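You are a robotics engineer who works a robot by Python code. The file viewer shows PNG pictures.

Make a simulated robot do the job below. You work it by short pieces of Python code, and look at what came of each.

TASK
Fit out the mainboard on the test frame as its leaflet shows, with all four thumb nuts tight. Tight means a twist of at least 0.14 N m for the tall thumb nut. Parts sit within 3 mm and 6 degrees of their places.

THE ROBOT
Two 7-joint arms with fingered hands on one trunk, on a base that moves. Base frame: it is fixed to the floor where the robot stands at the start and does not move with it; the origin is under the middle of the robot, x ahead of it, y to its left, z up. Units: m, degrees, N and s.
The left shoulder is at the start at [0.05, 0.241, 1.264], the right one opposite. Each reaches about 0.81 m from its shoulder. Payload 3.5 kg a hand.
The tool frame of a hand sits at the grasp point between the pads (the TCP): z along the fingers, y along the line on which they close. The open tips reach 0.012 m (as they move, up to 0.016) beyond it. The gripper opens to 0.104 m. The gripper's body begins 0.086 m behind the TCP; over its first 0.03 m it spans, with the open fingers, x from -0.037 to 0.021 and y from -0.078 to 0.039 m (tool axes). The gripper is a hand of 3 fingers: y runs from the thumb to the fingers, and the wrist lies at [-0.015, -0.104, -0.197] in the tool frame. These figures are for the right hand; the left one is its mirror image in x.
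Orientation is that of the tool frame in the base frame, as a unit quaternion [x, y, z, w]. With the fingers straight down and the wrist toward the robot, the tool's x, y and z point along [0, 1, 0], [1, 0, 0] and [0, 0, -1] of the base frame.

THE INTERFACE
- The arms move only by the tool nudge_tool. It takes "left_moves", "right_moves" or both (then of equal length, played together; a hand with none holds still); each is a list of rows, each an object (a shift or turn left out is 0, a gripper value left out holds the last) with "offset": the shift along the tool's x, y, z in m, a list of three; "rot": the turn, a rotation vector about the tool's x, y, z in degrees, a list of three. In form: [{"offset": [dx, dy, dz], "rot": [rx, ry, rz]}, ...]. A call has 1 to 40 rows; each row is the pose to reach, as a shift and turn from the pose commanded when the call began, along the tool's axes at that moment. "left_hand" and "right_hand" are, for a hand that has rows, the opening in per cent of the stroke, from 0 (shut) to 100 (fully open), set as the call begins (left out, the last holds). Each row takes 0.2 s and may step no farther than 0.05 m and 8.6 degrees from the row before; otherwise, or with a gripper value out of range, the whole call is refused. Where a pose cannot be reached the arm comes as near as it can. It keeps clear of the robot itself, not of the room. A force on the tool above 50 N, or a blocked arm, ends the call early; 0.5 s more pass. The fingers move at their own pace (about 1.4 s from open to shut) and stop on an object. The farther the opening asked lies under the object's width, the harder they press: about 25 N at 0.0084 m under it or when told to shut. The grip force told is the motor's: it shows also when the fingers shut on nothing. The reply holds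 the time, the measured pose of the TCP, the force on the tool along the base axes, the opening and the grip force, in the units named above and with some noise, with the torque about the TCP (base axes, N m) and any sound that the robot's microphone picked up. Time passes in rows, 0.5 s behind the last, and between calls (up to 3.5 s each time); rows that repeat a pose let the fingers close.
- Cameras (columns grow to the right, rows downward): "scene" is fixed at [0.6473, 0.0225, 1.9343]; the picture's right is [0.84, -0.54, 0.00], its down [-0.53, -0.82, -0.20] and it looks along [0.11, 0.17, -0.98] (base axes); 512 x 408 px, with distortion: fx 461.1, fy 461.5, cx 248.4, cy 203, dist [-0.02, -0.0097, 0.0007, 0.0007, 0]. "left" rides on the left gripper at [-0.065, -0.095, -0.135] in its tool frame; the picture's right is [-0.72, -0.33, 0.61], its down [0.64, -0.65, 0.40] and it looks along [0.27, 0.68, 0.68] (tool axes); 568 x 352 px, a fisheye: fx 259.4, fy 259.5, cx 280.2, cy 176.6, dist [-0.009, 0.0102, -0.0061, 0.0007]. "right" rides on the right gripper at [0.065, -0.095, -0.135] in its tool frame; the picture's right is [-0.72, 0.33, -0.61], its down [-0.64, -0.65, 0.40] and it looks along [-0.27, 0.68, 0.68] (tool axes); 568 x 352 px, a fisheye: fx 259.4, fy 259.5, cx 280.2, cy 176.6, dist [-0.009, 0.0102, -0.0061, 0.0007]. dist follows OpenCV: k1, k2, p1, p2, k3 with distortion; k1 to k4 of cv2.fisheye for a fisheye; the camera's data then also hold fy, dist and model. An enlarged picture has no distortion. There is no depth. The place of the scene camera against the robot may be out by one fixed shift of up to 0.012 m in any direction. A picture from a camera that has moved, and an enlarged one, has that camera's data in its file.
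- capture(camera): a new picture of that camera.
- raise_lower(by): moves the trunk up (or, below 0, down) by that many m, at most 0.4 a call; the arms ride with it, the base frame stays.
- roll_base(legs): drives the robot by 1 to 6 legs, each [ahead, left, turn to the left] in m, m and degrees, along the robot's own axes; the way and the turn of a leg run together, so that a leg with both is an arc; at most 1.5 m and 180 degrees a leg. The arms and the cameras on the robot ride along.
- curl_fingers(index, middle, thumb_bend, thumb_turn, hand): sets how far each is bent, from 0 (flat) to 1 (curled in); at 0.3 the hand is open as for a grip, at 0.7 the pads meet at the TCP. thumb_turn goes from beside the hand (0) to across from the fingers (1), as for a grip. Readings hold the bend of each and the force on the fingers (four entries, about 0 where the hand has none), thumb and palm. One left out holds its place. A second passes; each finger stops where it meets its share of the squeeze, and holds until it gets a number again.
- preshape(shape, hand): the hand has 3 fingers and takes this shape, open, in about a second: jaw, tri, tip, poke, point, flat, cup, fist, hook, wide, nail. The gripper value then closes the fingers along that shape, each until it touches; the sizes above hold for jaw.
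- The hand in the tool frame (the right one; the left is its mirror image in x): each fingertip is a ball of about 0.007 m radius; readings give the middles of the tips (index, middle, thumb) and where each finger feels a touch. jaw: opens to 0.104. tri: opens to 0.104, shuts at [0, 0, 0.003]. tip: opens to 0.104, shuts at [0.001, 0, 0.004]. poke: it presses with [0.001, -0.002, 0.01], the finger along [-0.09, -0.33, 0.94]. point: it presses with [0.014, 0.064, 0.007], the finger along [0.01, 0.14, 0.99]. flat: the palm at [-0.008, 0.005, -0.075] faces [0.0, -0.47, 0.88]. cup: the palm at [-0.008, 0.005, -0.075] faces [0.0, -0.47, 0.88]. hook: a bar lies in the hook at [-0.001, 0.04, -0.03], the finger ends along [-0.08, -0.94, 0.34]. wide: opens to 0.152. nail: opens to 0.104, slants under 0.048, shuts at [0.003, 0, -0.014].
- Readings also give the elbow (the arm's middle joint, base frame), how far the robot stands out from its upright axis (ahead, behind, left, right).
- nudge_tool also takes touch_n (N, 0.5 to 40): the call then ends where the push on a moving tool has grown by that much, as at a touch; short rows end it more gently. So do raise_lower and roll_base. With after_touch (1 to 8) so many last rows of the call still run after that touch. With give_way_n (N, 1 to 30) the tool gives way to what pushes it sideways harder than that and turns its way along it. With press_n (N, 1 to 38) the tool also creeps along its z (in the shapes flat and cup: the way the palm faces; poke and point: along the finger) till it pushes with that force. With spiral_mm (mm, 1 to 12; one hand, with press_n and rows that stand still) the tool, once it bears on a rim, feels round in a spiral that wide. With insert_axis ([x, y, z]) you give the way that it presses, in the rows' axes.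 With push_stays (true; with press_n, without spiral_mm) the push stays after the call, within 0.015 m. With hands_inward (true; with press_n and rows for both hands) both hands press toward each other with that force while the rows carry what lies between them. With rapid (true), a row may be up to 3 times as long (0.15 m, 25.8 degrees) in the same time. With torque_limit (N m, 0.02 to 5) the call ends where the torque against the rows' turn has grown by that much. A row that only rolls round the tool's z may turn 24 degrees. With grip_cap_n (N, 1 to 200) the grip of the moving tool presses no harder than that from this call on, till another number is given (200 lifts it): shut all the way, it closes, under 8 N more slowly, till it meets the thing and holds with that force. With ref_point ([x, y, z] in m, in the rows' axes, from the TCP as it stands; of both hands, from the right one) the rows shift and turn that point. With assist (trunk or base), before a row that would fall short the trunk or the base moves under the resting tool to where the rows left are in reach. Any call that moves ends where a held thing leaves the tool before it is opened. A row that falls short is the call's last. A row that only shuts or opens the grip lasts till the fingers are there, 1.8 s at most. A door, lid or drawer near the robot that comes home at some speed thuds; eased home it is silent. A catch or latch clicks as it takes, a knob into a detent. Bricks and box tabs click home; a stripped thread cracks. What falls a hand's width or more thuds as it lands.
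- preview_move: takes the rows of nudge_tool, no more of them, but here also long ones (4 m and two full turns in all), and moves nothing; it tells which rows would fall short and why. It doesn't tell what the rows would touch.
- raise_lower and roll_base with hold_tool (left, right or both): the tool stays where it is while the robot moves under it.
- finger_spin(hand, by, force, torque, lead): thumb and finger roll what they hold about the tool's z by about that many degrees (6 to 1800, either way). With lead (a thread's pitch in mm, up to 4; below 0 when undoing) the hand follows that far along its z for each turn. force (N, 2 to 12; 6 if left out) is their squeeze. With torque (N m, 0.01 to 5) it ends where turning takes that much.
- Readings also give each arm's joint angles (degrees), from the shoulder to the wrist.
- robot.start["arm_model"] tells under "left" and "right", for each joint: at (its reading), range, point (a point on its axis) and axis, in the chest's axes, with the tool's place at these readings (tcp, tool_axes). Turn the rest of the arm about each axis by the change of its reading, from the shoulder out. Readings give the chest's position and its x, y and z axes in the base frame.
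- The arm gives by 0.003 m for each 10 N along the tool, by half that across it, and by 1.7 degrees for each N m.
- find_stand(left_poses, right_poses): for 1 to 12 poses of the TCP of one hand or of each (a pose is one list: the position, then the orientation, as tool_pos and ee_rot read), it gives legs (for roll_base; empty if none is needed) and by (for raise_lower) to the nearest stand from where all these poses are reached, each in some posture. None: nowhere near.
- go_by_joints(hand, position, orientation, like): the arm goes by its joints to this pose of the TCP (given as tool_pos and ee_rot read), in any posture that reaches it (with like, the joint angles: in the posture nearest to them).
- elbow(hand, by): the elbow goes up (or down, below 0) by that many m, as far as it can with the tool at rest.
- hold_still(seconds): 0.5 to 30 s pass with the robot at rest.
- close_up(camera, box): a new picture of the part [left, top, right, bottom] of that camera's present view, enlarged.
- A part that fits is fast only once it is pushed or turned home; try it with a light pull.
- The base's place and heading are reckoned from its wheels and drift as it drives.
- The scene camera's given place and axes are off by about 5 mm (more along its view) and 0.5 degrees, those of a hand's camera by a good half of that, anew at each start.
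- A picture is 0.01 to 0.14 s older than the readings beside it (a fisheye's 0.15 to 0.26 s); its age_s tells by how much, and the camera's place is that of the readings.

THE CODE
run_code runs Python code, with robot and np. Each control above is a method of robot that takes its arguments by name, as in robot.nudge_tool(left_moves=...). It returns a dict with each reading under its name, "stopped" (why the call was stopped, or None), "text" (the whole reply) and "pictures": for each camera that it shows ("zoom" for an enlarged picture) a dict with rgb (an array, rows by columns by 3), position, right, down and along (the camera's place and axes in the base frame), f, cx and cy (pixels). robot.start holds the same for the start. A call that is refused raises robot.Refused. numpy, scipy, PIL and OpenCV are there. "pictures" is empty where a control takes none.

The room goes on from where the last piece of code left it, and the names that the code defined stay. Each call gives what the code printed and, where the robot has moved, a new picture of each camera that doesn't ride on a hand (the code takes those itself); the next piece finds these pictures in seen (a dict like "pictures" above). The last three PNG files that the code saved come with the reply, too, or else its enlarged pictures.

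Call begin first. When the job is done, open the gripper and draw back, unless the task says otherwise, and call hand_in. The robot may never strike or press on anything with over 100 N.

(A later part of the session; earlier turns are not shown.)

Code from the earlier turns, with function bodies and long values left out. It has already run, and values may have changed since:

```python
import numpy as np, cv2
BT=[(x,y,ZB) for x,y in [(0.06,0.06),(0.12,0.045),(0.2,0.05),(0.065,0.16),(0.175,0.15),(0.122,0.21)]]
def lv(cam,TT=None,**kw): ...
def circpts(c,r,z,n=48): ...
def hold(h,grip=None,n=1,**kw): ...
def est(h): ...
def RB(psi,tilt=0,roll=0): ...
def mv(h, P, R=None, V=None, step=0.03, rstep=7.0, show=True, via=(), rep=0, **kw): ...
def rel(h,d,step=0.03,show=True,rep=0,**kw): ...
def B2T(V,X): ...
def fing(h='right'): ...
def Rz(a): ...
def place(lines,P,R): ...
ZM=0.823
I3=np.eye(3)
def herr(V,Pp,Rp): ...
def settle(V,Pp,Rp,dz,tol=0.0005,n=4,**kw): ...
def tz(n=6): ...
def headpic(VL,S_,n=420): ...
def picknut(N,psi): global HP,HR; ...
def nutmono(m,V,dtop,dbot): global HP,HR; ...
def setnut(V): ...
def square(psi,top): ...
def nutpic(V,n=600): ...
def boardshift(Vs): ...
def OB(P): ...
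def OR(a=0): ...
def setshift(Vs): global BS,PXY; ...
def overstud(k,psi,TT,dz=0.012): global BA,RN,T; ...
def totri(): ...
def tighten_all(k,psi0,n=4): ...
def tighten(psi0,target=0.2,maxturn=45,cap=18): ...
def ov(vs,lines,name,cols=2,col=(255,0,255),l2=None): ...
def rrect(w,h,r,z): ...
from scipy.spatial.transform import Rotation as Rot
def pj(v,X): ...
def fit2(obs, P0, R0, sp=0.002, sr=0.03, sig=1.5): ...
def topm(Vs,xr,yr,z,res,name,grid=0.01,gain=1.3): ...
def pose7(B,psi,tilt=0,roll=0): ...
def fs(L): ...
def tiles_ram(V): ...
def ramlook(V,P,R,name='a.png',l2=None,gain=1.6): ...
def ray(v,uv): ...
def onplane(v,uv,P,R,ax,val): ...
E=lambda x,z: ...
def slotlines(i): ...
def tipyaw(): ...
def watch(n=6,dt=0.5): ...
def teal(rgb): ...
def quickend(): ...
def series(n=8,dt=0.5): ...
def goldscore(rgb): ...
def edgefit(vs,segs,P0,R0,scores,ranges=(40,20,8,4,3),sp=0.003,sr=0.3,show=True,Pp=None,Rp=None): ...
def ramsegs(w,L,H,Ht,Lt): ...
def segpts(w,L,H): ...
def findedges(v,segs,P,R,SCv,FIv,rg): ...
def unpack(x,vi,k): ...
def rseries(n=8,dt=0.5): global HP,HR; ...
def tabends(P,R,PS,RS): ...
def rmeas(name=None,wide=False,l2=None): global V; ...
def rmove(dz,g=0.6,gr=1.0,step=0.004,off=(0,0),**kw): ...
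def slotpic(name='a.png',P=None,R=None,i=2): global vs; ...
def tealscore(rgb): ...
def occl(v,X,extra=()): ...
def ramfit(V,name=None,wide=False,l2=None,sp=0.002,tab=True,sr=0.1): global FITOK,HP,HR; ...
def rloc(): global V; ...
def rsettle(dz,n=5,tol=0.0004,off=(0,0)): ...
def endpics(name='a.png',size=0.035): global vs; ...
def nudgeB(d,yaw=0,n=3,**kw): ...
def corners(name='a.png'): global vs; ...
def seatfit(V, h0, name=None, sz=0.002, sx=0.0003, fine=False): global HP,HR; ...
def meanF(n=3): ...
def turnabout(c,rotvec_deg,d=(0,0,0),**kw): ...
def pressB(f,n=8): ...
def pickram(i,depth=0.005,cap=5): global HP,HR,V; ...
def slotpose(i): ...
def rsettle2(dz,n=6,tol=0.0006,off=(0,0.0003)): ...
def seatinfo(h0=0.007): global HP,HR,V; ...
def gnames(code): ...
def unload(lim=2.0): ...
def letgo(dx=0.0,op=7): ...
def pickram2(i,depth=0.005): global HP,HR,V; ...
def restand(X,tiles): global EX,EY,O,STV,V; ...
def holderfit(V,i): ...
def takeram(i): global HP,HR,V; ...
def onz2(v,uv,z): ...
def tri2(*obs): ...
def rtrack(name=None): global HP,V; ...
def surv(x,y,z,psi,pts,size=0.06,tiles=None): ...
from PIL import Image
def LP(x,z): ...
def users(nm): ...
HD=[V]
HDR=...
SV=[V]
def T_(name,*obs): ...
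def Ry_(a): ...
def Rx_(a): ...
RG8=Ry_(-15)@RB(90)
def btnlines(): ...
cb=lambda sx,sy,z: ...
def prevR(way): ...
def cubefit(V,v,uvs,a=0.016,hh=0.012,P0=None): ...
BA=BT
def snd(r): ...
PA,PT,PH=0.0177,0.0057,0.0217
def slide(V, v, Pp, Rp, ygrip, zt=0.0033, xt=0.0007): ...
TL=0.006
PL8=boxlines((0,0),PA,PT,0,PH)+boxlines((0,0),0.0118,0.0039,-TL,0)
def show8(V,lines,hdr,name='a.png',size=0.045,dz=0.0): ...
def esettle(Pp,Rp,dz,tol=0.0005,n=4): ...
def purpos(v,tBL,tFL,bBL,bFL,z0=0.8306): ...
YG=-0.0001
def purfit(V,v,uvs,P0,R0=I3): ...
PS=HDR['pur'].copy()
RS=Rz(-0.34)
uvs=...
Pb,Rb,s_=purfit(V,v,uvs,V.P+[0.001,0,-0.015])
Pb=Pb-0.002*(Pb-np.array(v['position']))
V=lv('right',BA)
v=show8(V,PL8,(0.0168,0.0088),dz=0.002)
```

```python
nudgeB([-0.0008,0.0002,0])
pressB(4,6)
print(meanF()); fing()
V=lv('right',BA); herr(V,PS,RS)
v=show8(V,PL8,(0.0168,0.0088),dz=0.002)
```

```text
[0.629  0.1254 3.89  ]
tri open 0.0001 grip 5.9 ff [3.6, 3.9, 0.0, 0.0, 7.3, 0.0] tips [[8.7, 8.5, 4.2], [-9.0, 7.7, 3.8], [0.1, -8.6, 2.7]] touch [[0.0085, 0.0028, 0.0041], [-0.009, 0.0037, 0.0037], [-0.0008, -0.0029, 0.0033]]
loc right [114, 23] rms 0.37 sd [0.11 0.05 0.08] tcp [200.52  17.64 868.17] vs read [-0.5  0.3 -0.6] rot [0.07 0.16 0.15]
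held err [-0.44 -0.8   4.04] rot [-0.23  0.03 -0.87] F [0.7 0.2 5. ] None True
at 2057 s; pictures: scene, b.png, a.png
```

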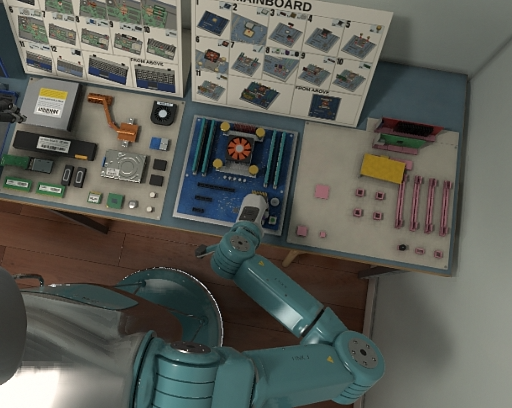

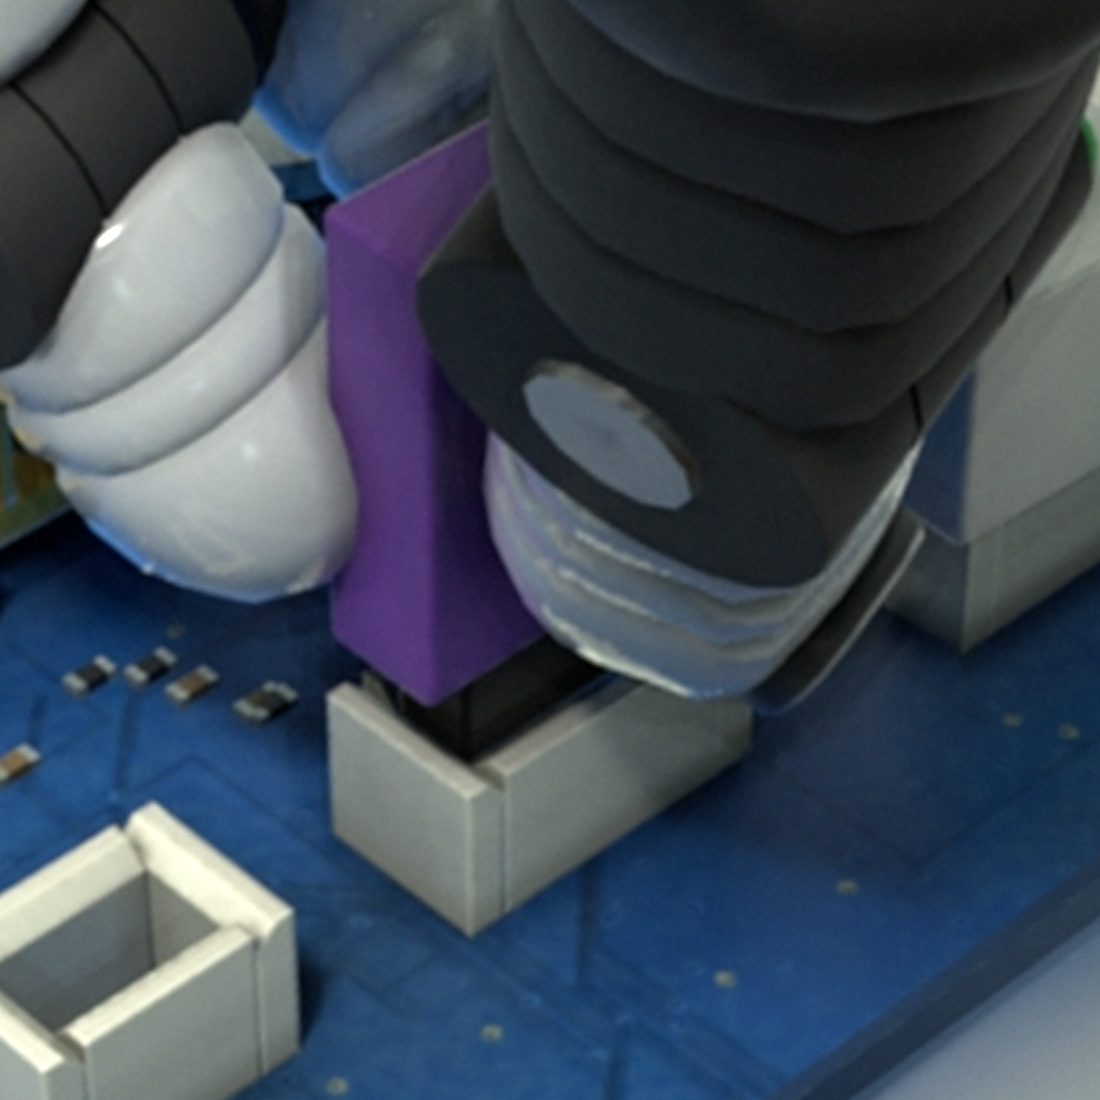

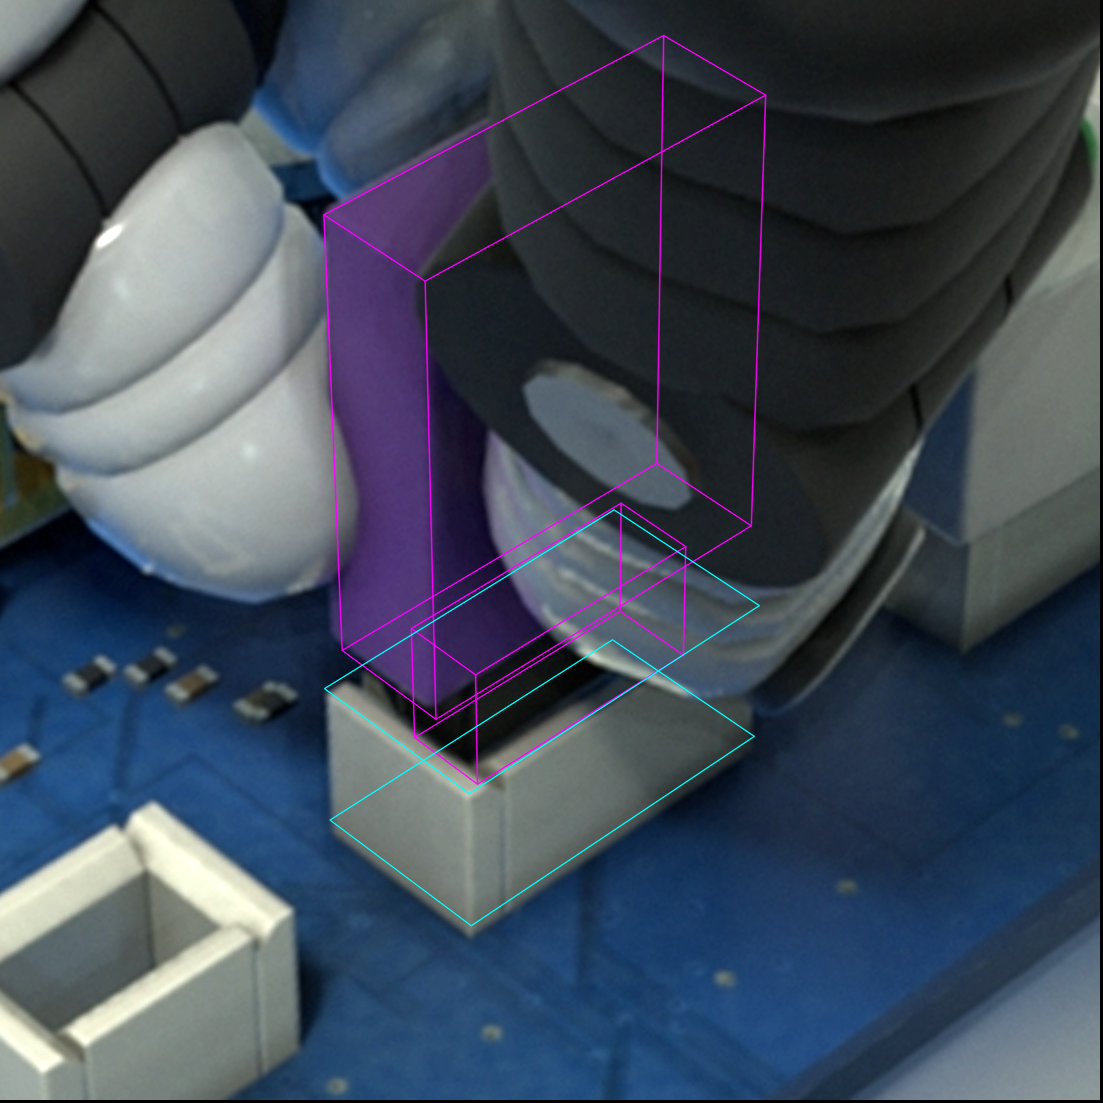

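```python
nudgeB([0.0001,0.0003,0])
hold('right',0,3,grip_cap_n=12)
r=pressB(8,7)
print(meanF()); fing()
V=lv('right',BA); herr(V,PS,RS)
v=show8(V,PL8,(0.0168,0.0088),dz=0.002)
```

```text
[0.6836 0.229  6.54  ]
tri open 0.0009 grip 12.6 ff [6.1, 7.1, 0.1, 0.0, 13.2, 0.1] tips [[8.1, 7.3, 4.6], [-7.7, 8.2, 4.8], [-0.1, -7.5, 3.0]] touch [[0.0082, 0.0032, 0.0034], [-0.0076, 0.0034, 0.0034], [0.0006, -0.0026, 0.0032]]
loc right [98, 20] rms 0.19 sd [0.1  0.05 0.08] tcp [200.72  18.54 866.41] vs read [-0.1 -1.1  0.3] rot [-0.1  -0.05 -0.01]
held err [-0.18  0.1   2.28] rot [-0.24 -0.21 -0.83] F [1.2 0.6 6.2] None True
at 2061 s; pictures: scene, b.png, a.png
```

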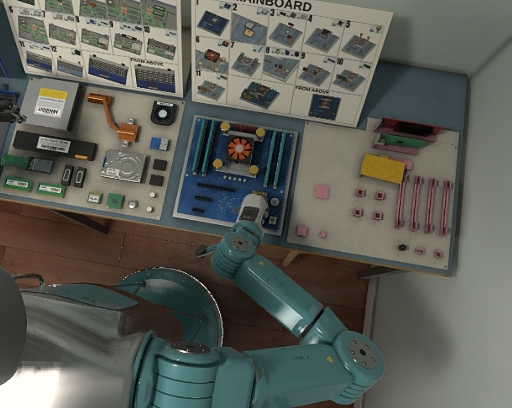

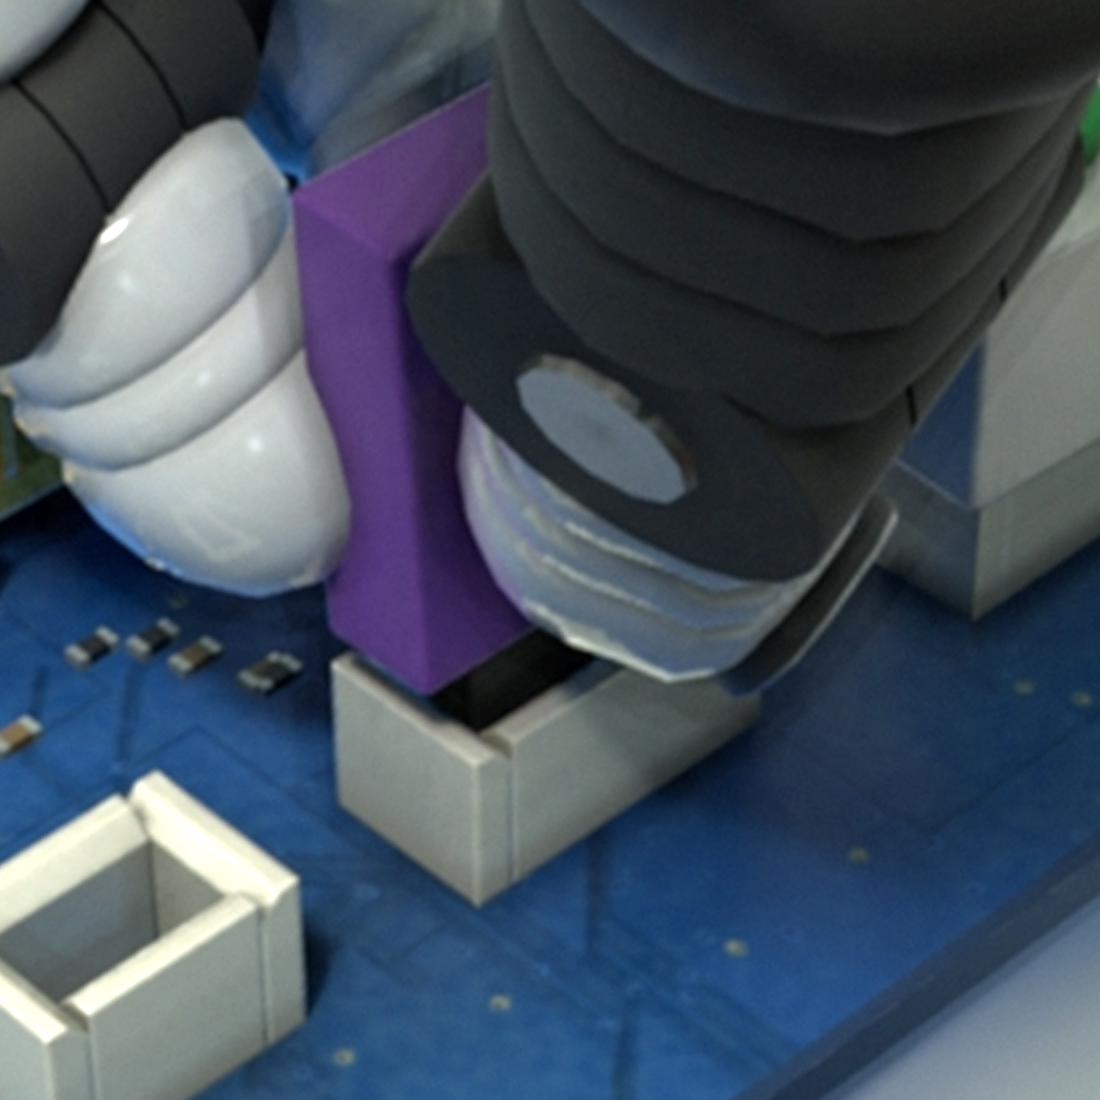

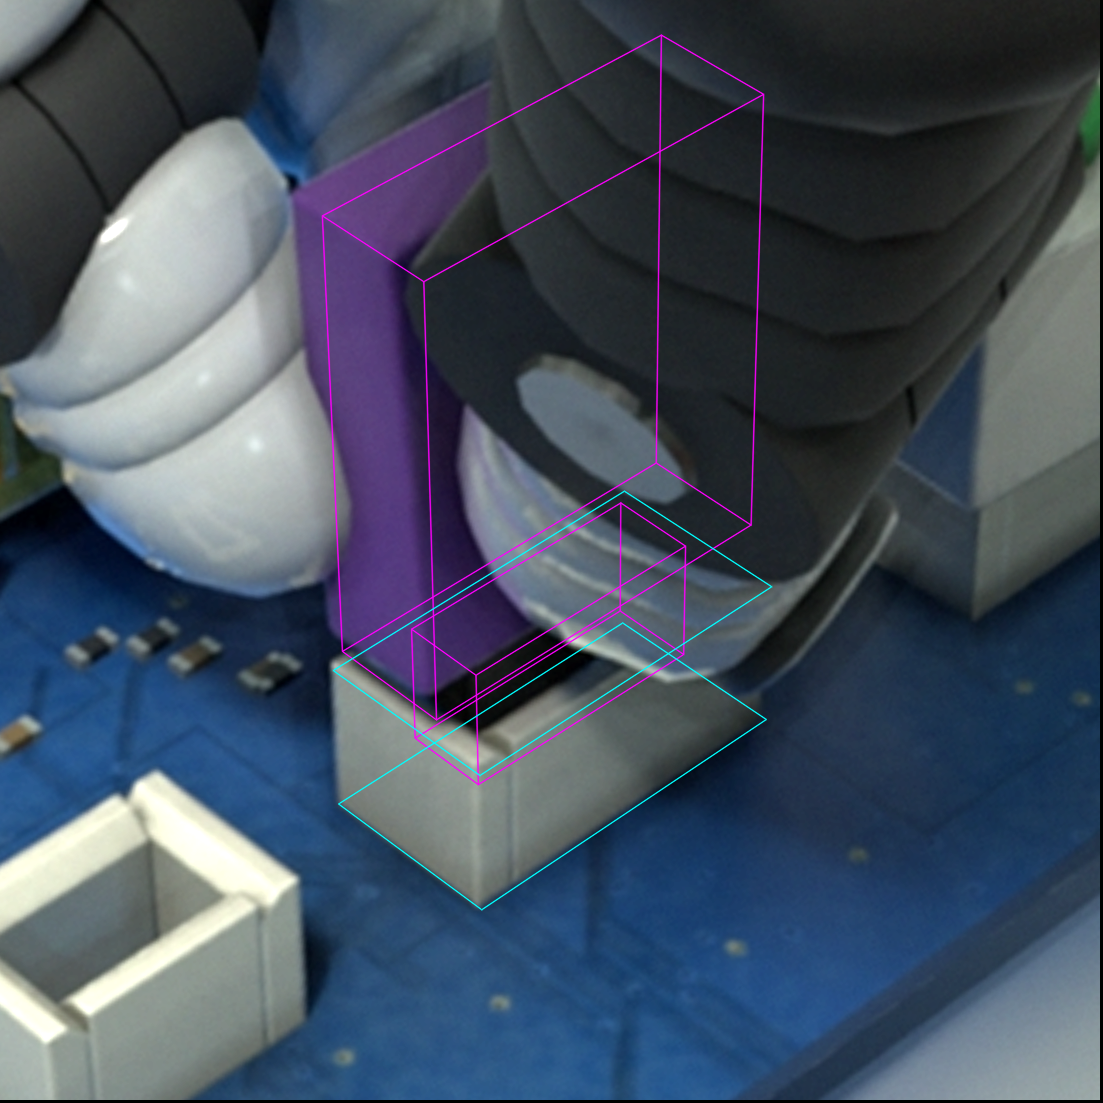

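```python
nudgeB([0.0002,-0.0008,0])
hold('right',0,3,grip_cap_n=18)
r=pressB(12,7)
print(meanF()); fing()
V=lv('right',BA); herr(V,PS,RS)
v=show8(V,PL8,(0.0168,0.0088),dz=0.002)
```

```text
>> heard: snap
[ 2.233  -0.5253 11.48  ]
tri open 0.0003 grip 17.9 ff [8.7, 10.8, 0.0, 0.0, 20.3, 0.0] tips [[8.3, 6.1, 4.3], [-6.5, 6.7, 2.6], [-0.1, -7.5, 3.0]] touch [[0.0078, 0.0036, 0.0034], [-0.0071, 0.003, 0.003], [0.0002, -0.0028, 0.0035]]
loc right [116, 22] rms 0.47 sd [0.1  0.05 0.08] tcp [200.97  18.31 861.75] vs read [-0.7  0.4 -1.1] rot [0.   0.21 0.03]
held err [ 0.04 -0.07 -2.38] rot [ 0.03 -0.09 -0.88] F [ 1.7 -0.6 12.9] None True
at 2065 s; pictures: scene, b.png, a.png
```

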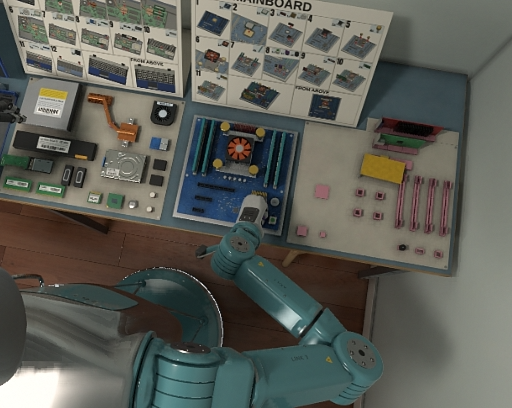

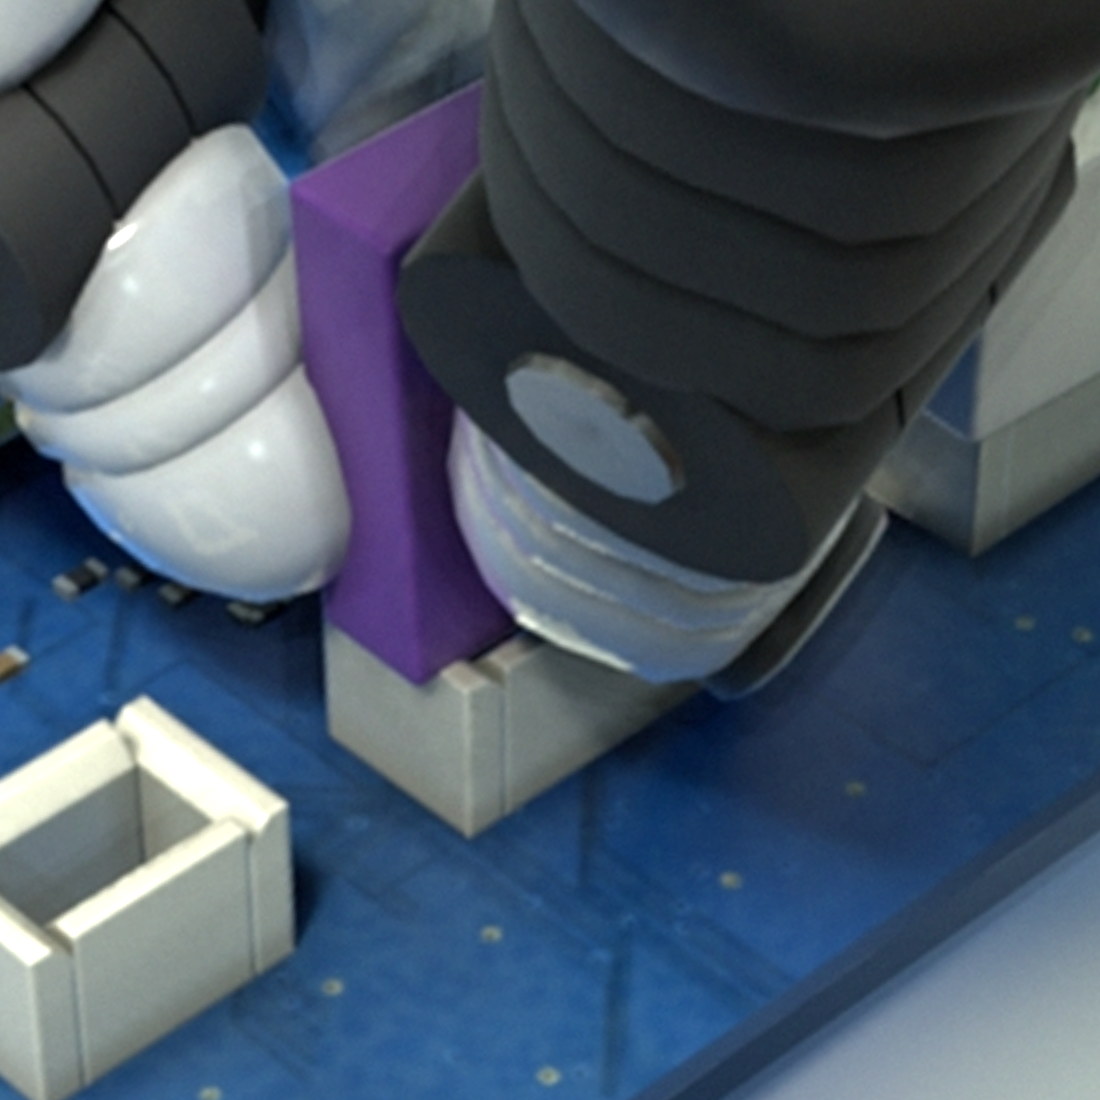

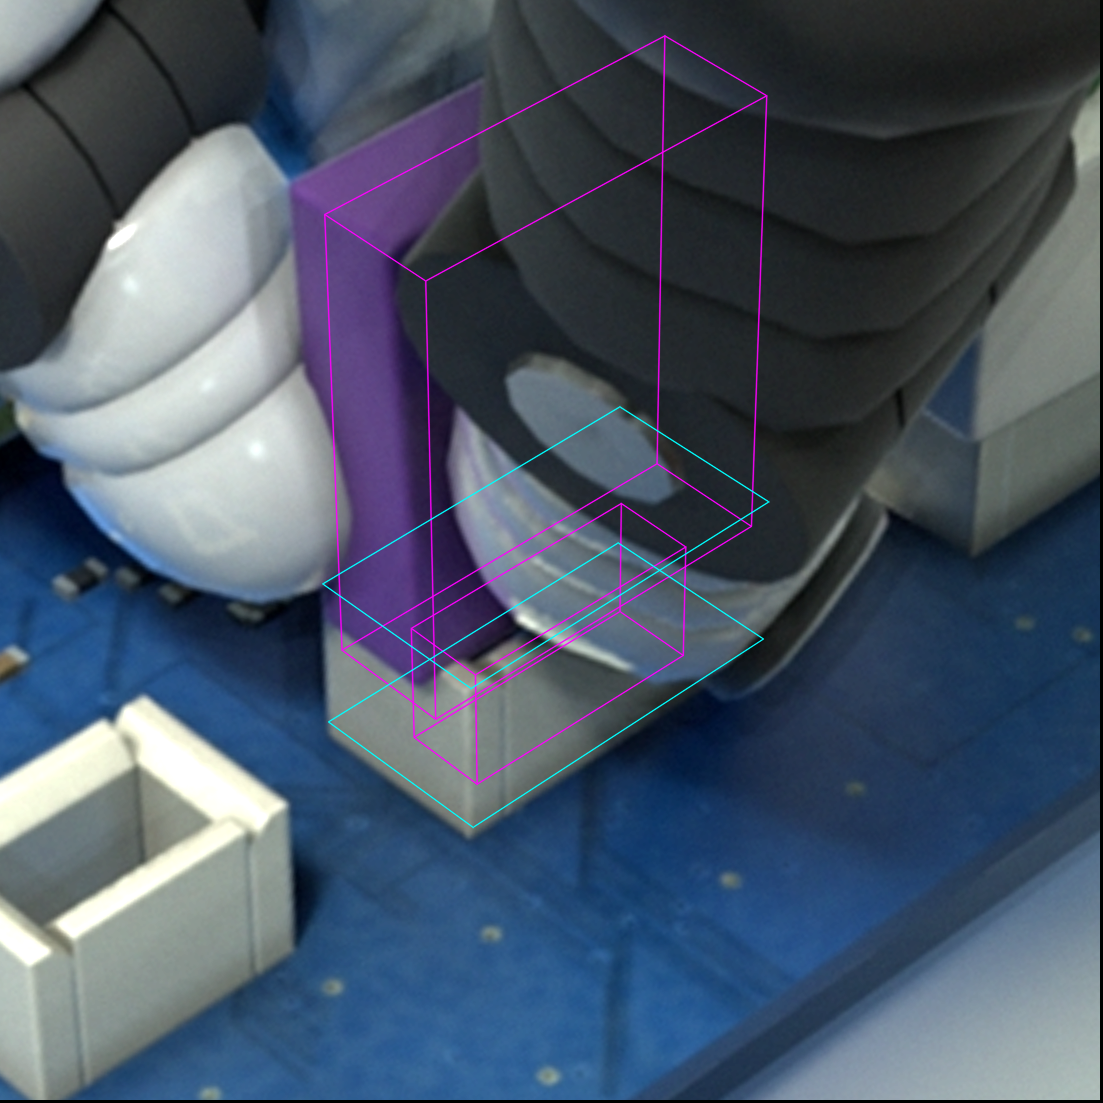

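```python
unload(); hold('right',0,2,grip_cap_n=4); hold('right',13,4); fing()
rel('right',(0,0,0.035),step=0.006,rep=2)
hold('right',24,3)
V=lv('right',BT); V8p=V
vh=V.look(PS+[0,0.005,0.008],0.07,None,n=1100,gain=1.5)
ov([vh],place(PL8,PS,RS),'a.png',cols=1)
Tg=np.array([0.19,0.045,0.85])
g0=HD[0].look(Tg,0.05,None,n=800,grab=False); g1=HD[1].look(Tg,0.05,None,n=800,grab=False); g2=V.look(Tg,0.05,None,n=800)
Image.fromarray(np.hstack([g1['rgb'],g2['rgb']])).save('b.png')
```

```text
F [ 2.1 -0.4 11.8]
F [0.3 0.4 5.8]
F [-0.1  2.   2.3]
F [0.2 1.9 2.6]
tri open 0.0119 grip 0.0 ff [0.0, 0.0, 0.0, 0.0, 0.0, 0.0] tips [[8.8, 13.9, 4.2], [-9.4, 14.6, 3.9], [-0.5, -14.2, 3.1]] touch None
right B [202.   17.2 897.1] psi 89.3 z [ 0.267  0.039 -0.963] F [ 0.1  0.6 -0.4] T [ 0.01 -0.01 -0.02] open 0.012 grip 0.0 q [13, 62, -46, 136, 3, -82, 61] elb [ 395. -245. 1114.] stop None
loc right [135, 31] rms 0.38 sd [0.12 0.05 0.09] tcp [201.18  16.67 896.72] vs read [-1.3 -0.1 -0.6] rot [-0.04  0.07  0.13]
at 2075 s; pictures: scene, a.png, b.png
```

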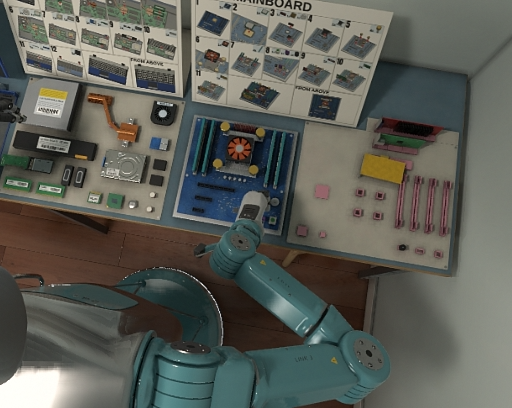

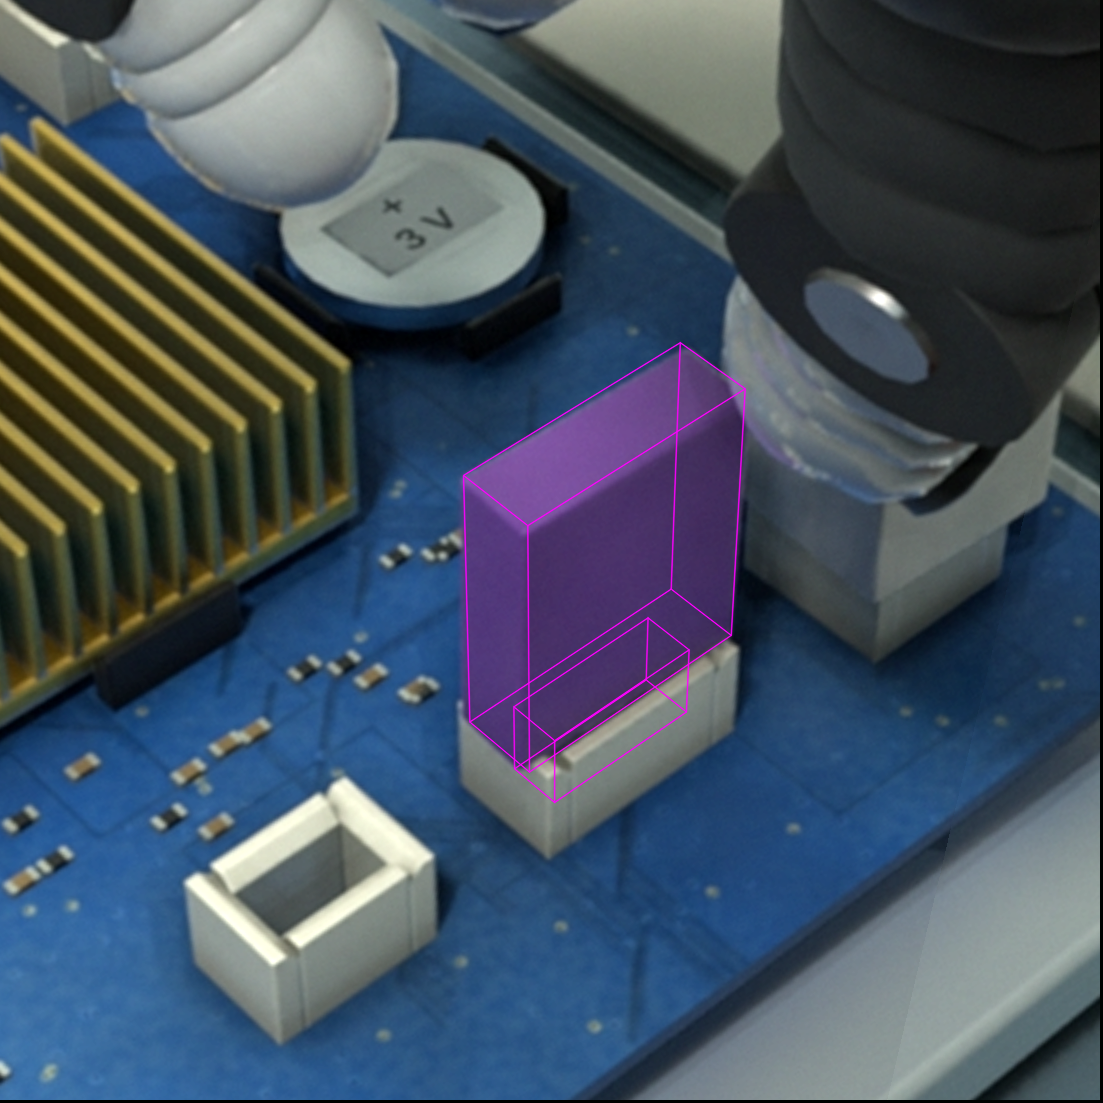

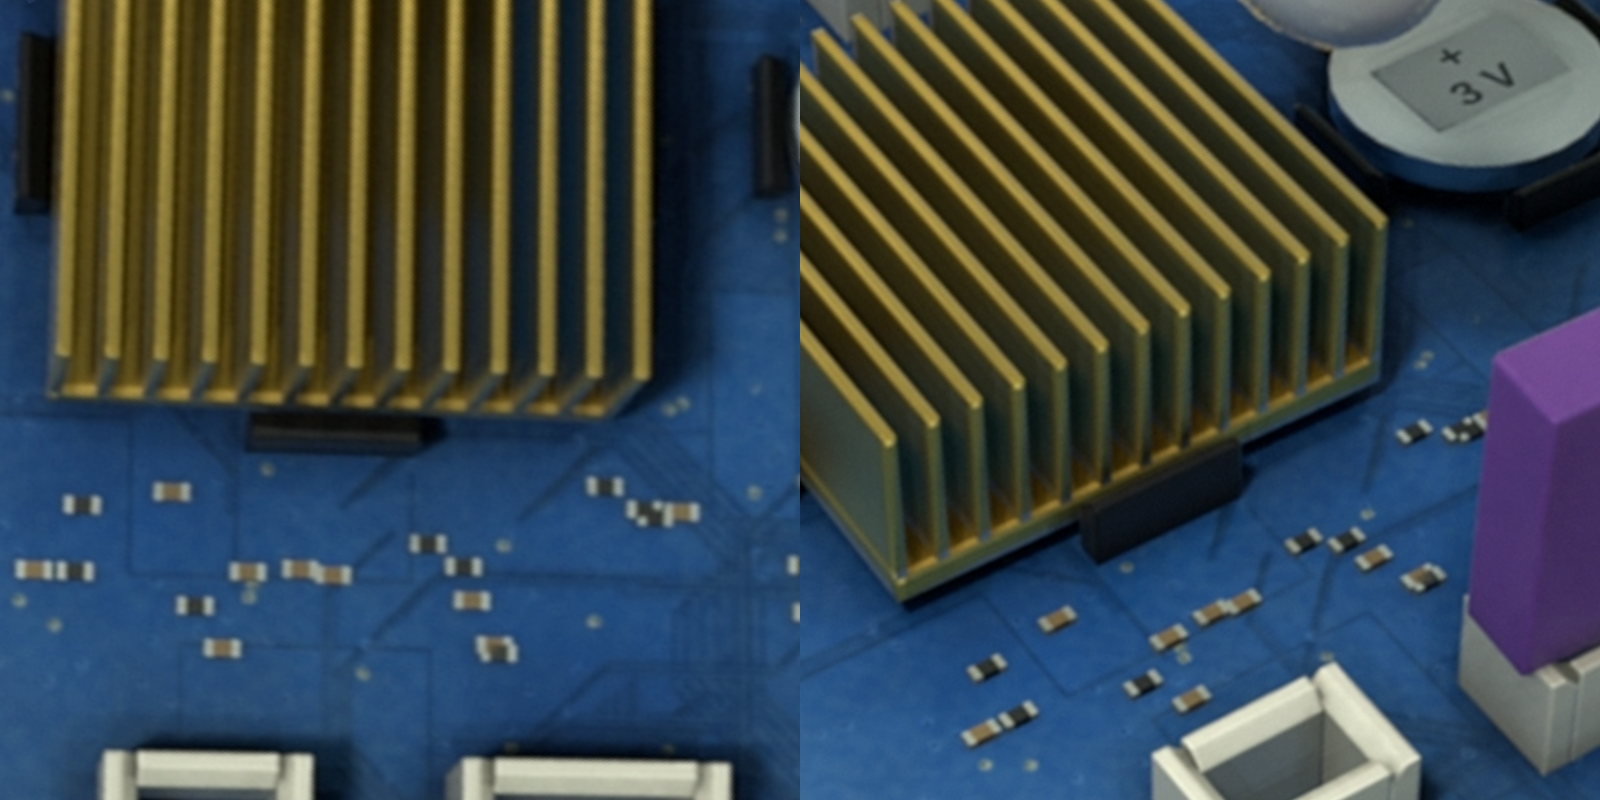

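```python
T_('gold FL',(g1,(62,357)),(g2,(89,444))); T_('gold FR',(g1,(643,380)),(g2,(581,225)))
mv('right',np.array([0.22,0.018,0.93]),RG8,step=0.015)
robot.preshape(shape='tip',hand='right'); hold('right',24,3); fing()
R8b=Ry_(-8)@RB(90)
print(prevR([((0.539,0.01,0.92),R8b),((0.539,0.01,0.84),R8b)]))
mv('right',np.array([0.50,0.01,0.92]),R8b,step=0.03)
BUZ=np.array([0.5398,0.0100,0.8306])
mv('right',BUZ+[0,0,0.04],R8b,step=0.015,rep=3)
V=est('right'); SV.append(V)
v=V.look(BUZ+[0,0,0.004],0.05,'a.png',n=1100,gain=1.8)
```

```text
gold FL [168.53  45.53 857.63] [array([-1. , -0.6]), array([1.2, 0. ])]
gold FR [203.91  45.11 857.62] [array([-2. , -1.5]), array([2.5, 0. ])]
right B [219.5  16.2 928.5] psi 89.8 z [ 0.261  0.007 -0.965] F [-0.6  0.   0.5] T [0.   0.03 0.02] open 0.0227 grip 0.1 q [15, 69, -41, 140, 14, -82, 59] elb [ 413. -245. 1149.] stop None
tip open 0.0233 grip 0.1 ff [0.1, 0.0, 0.0, 0.1, 0.1, 0.0] tips [[0.3, 18.5, 3.7], [-9.3, -3.8, -48.0], [-0.3, -21.1, 3.2]] touch None
every row is in reach
right fingertips at the last pose, as now bent (base frame): [[1.025, -0.053, 0.837], [1.011, -0.071, 0.89], [0.998, -0.083, 0.839]]
right B [499.1  11.3 926. ] psi 90.2 z [ 0.137 -0.    -0.991] F [-1.1 -0.  -0.6] T [-0.   -0.03  0.03] open 0.0249 grip 0.0 q [-1, 107, -47, 97, 21, -1, 76] elb [ 429. -265. 1339.] stop None
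right B [540.5   9.6 865.1] psi 90.1 z [ 0.141 -0.001 -0.99 ] F [-0.2 -0.8  0.3] T [ 0.02 -0.01  0.  ] open 0.0249 grip 0.1 q [-30, 97, -20, 79, 15, 6, 77] elb [ 438. -255. 1274.] stop None
at 2084 s; pictures: scene, a.png
```

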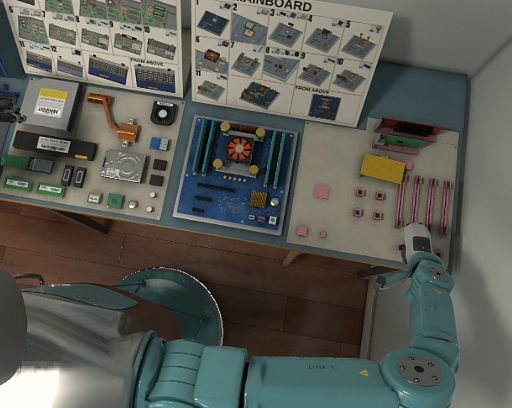

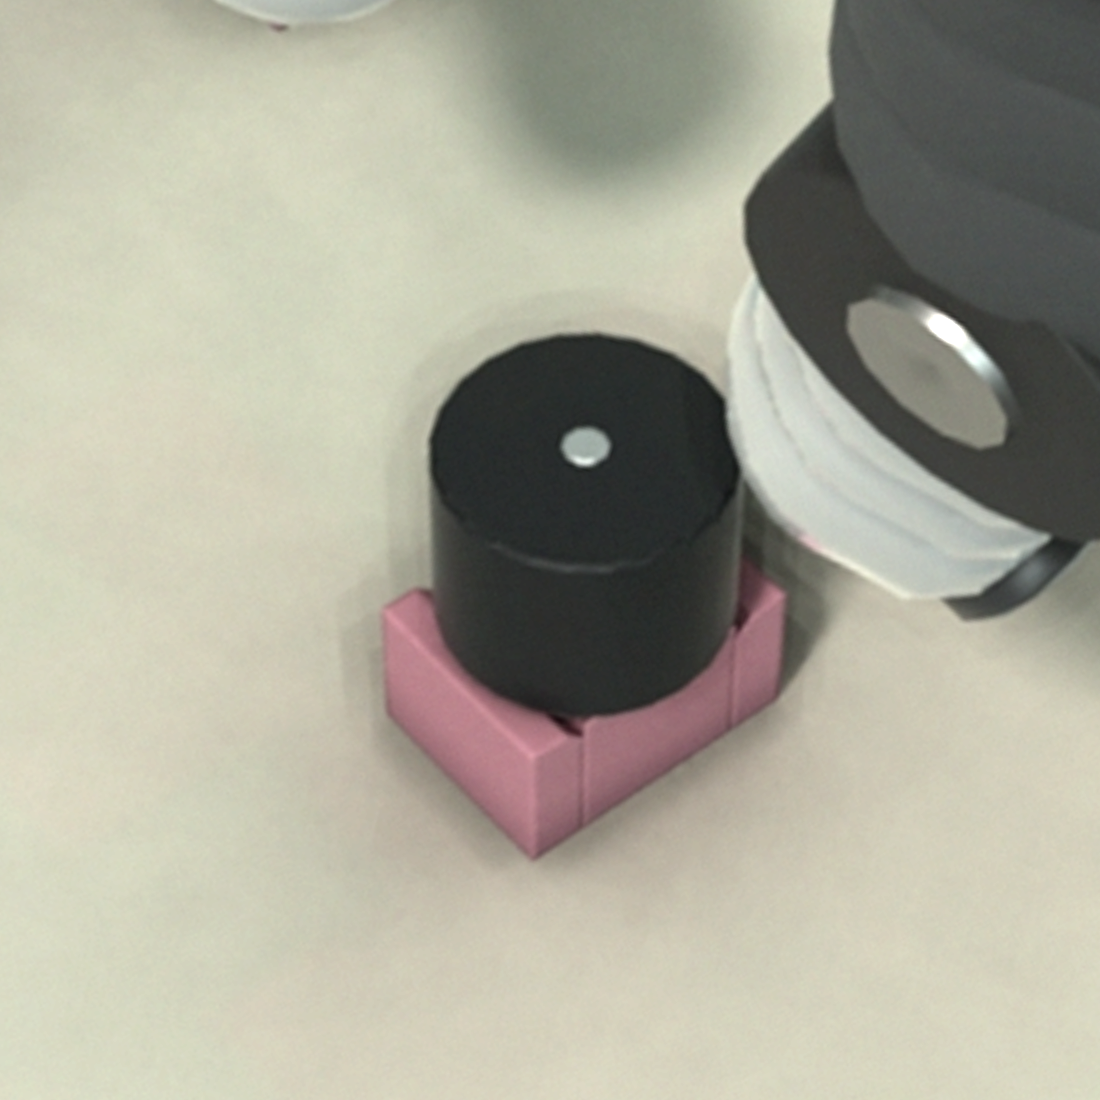

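```python
bp=np.array([onz2(v,uv,ZM) for uv in [(389,714),(534,859),(779,699)]]); print(np.round(bp*1000,2),np.round((bp[0]+bp[2])*500,2))
c0=(bp[0]+bp[2])/2
for zt in [0.8405,0.8415,0.8425,0.8435]:
    print(zt,np.round(onz2(v,(586,447),zt)*1000,2), 'dia',np.round(np.linalg.norm(onz2(v,(430,450),zt)-onz2(v,(742,452),zt))*1000,2))
BZ=lambda r,hh:[circpts((0,0),r,0),circpts((0,0),r,hh),circpts((0,0),0.0011,hh)]
BUZ=np.array([c0[0],c0[1],0.8306])
ov([v],place(BZ(0.007,0.011),BUZ,I3),'a.png',cols=1)
```

```text
[[533.53  14.34 823.  ]
 [533.57   3.48 823.  ]
 [548.45   3.35 823.  ]] [540.99   8.85 823.  ]
0.8405 [541.74   9.81 840.5 ] dia 13.9
0.8415 [541.2    9.15 841.5 ] dia 13.81
0.8425 [540.65   8.5  842.5 ] dia 13.71
0.8435 [540.1    7.84 843.5 ] dia 13.62
at 2084 s; pictures: a.png
```

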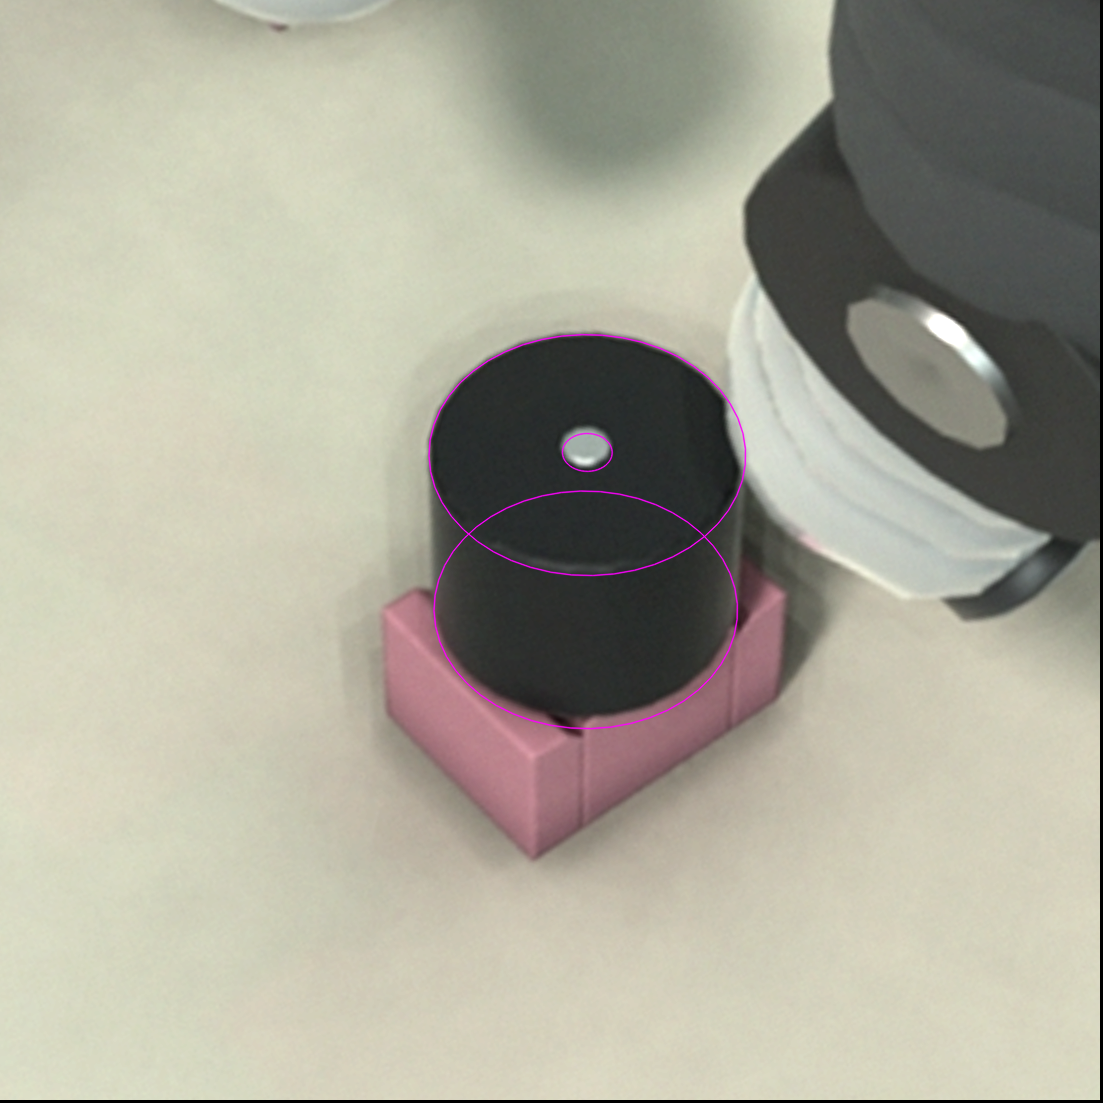

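```python
BUZ=np.array([0.5410,0.0090,0.8308]); BH=0.0108
ball=np.array([0.0006,-0.0005,0.0035])
Pg=BUZ+[0,0,0.0066]-R8b@ball
mv('right',Pg+[0,0,0.014],R8b,step=0.006,rep=2)
mv('right',Pg,R8b,step=0.003,rep=3,touch_n=1.5)
V=est('right'); fing()
def gripview(V,Pq,lines,size=0.045):
    v=V.look(Pq+[0,0,0.005],size,'b.png',n=1000,gain=1.8)
    ov([v],place(lines,Pq,I3),'a.png',cols=1); return v
Pq=V.P+R8b@ball-[0,0,0.0066]; print(np.round((Pq-BUZ)*1000,2))
v=gripview(V,np.array([Pq[0],Pq[1],BUZ[2]]),BZ(0.0069,BH))
```

```text
right B [540.2  10.3 856. ] psi 89.5 z [ 0.14  -0.004 -0.99 ] F [-0.2  0.1 -0.5] T [ 0.01 -0.01  0.02] open 0.0249 grip 0.0 q [-41, 95, -9, 78, 13, 6, 78] elb [ 436. -254. 1265.] stop None
right B [542.3  10.2 842.6] psi 90.1 z [ 0.14   0.003 -0.99 ] F [-0.1 -0.6  1. ] T [-0.   -0.03  0.05] open 0.0249 grip 0.0 q [-68, 95, 16, 76, 24, 7, 67] elb [ 440. -251. 1255.] stop None
tip open 0.0249 grip 0.0 ff [0.0, 0.1, 0.1, 0.1, 0.0, 0.0] tips [[0.3, 18.5, 3.7], [-9.3, -3.8, -48.0], [-0.3, -21.1, 3.2]] touch None
[1.52 0.15 1.83]
at 2087 s; pictures: scene, b.png, a.png
```

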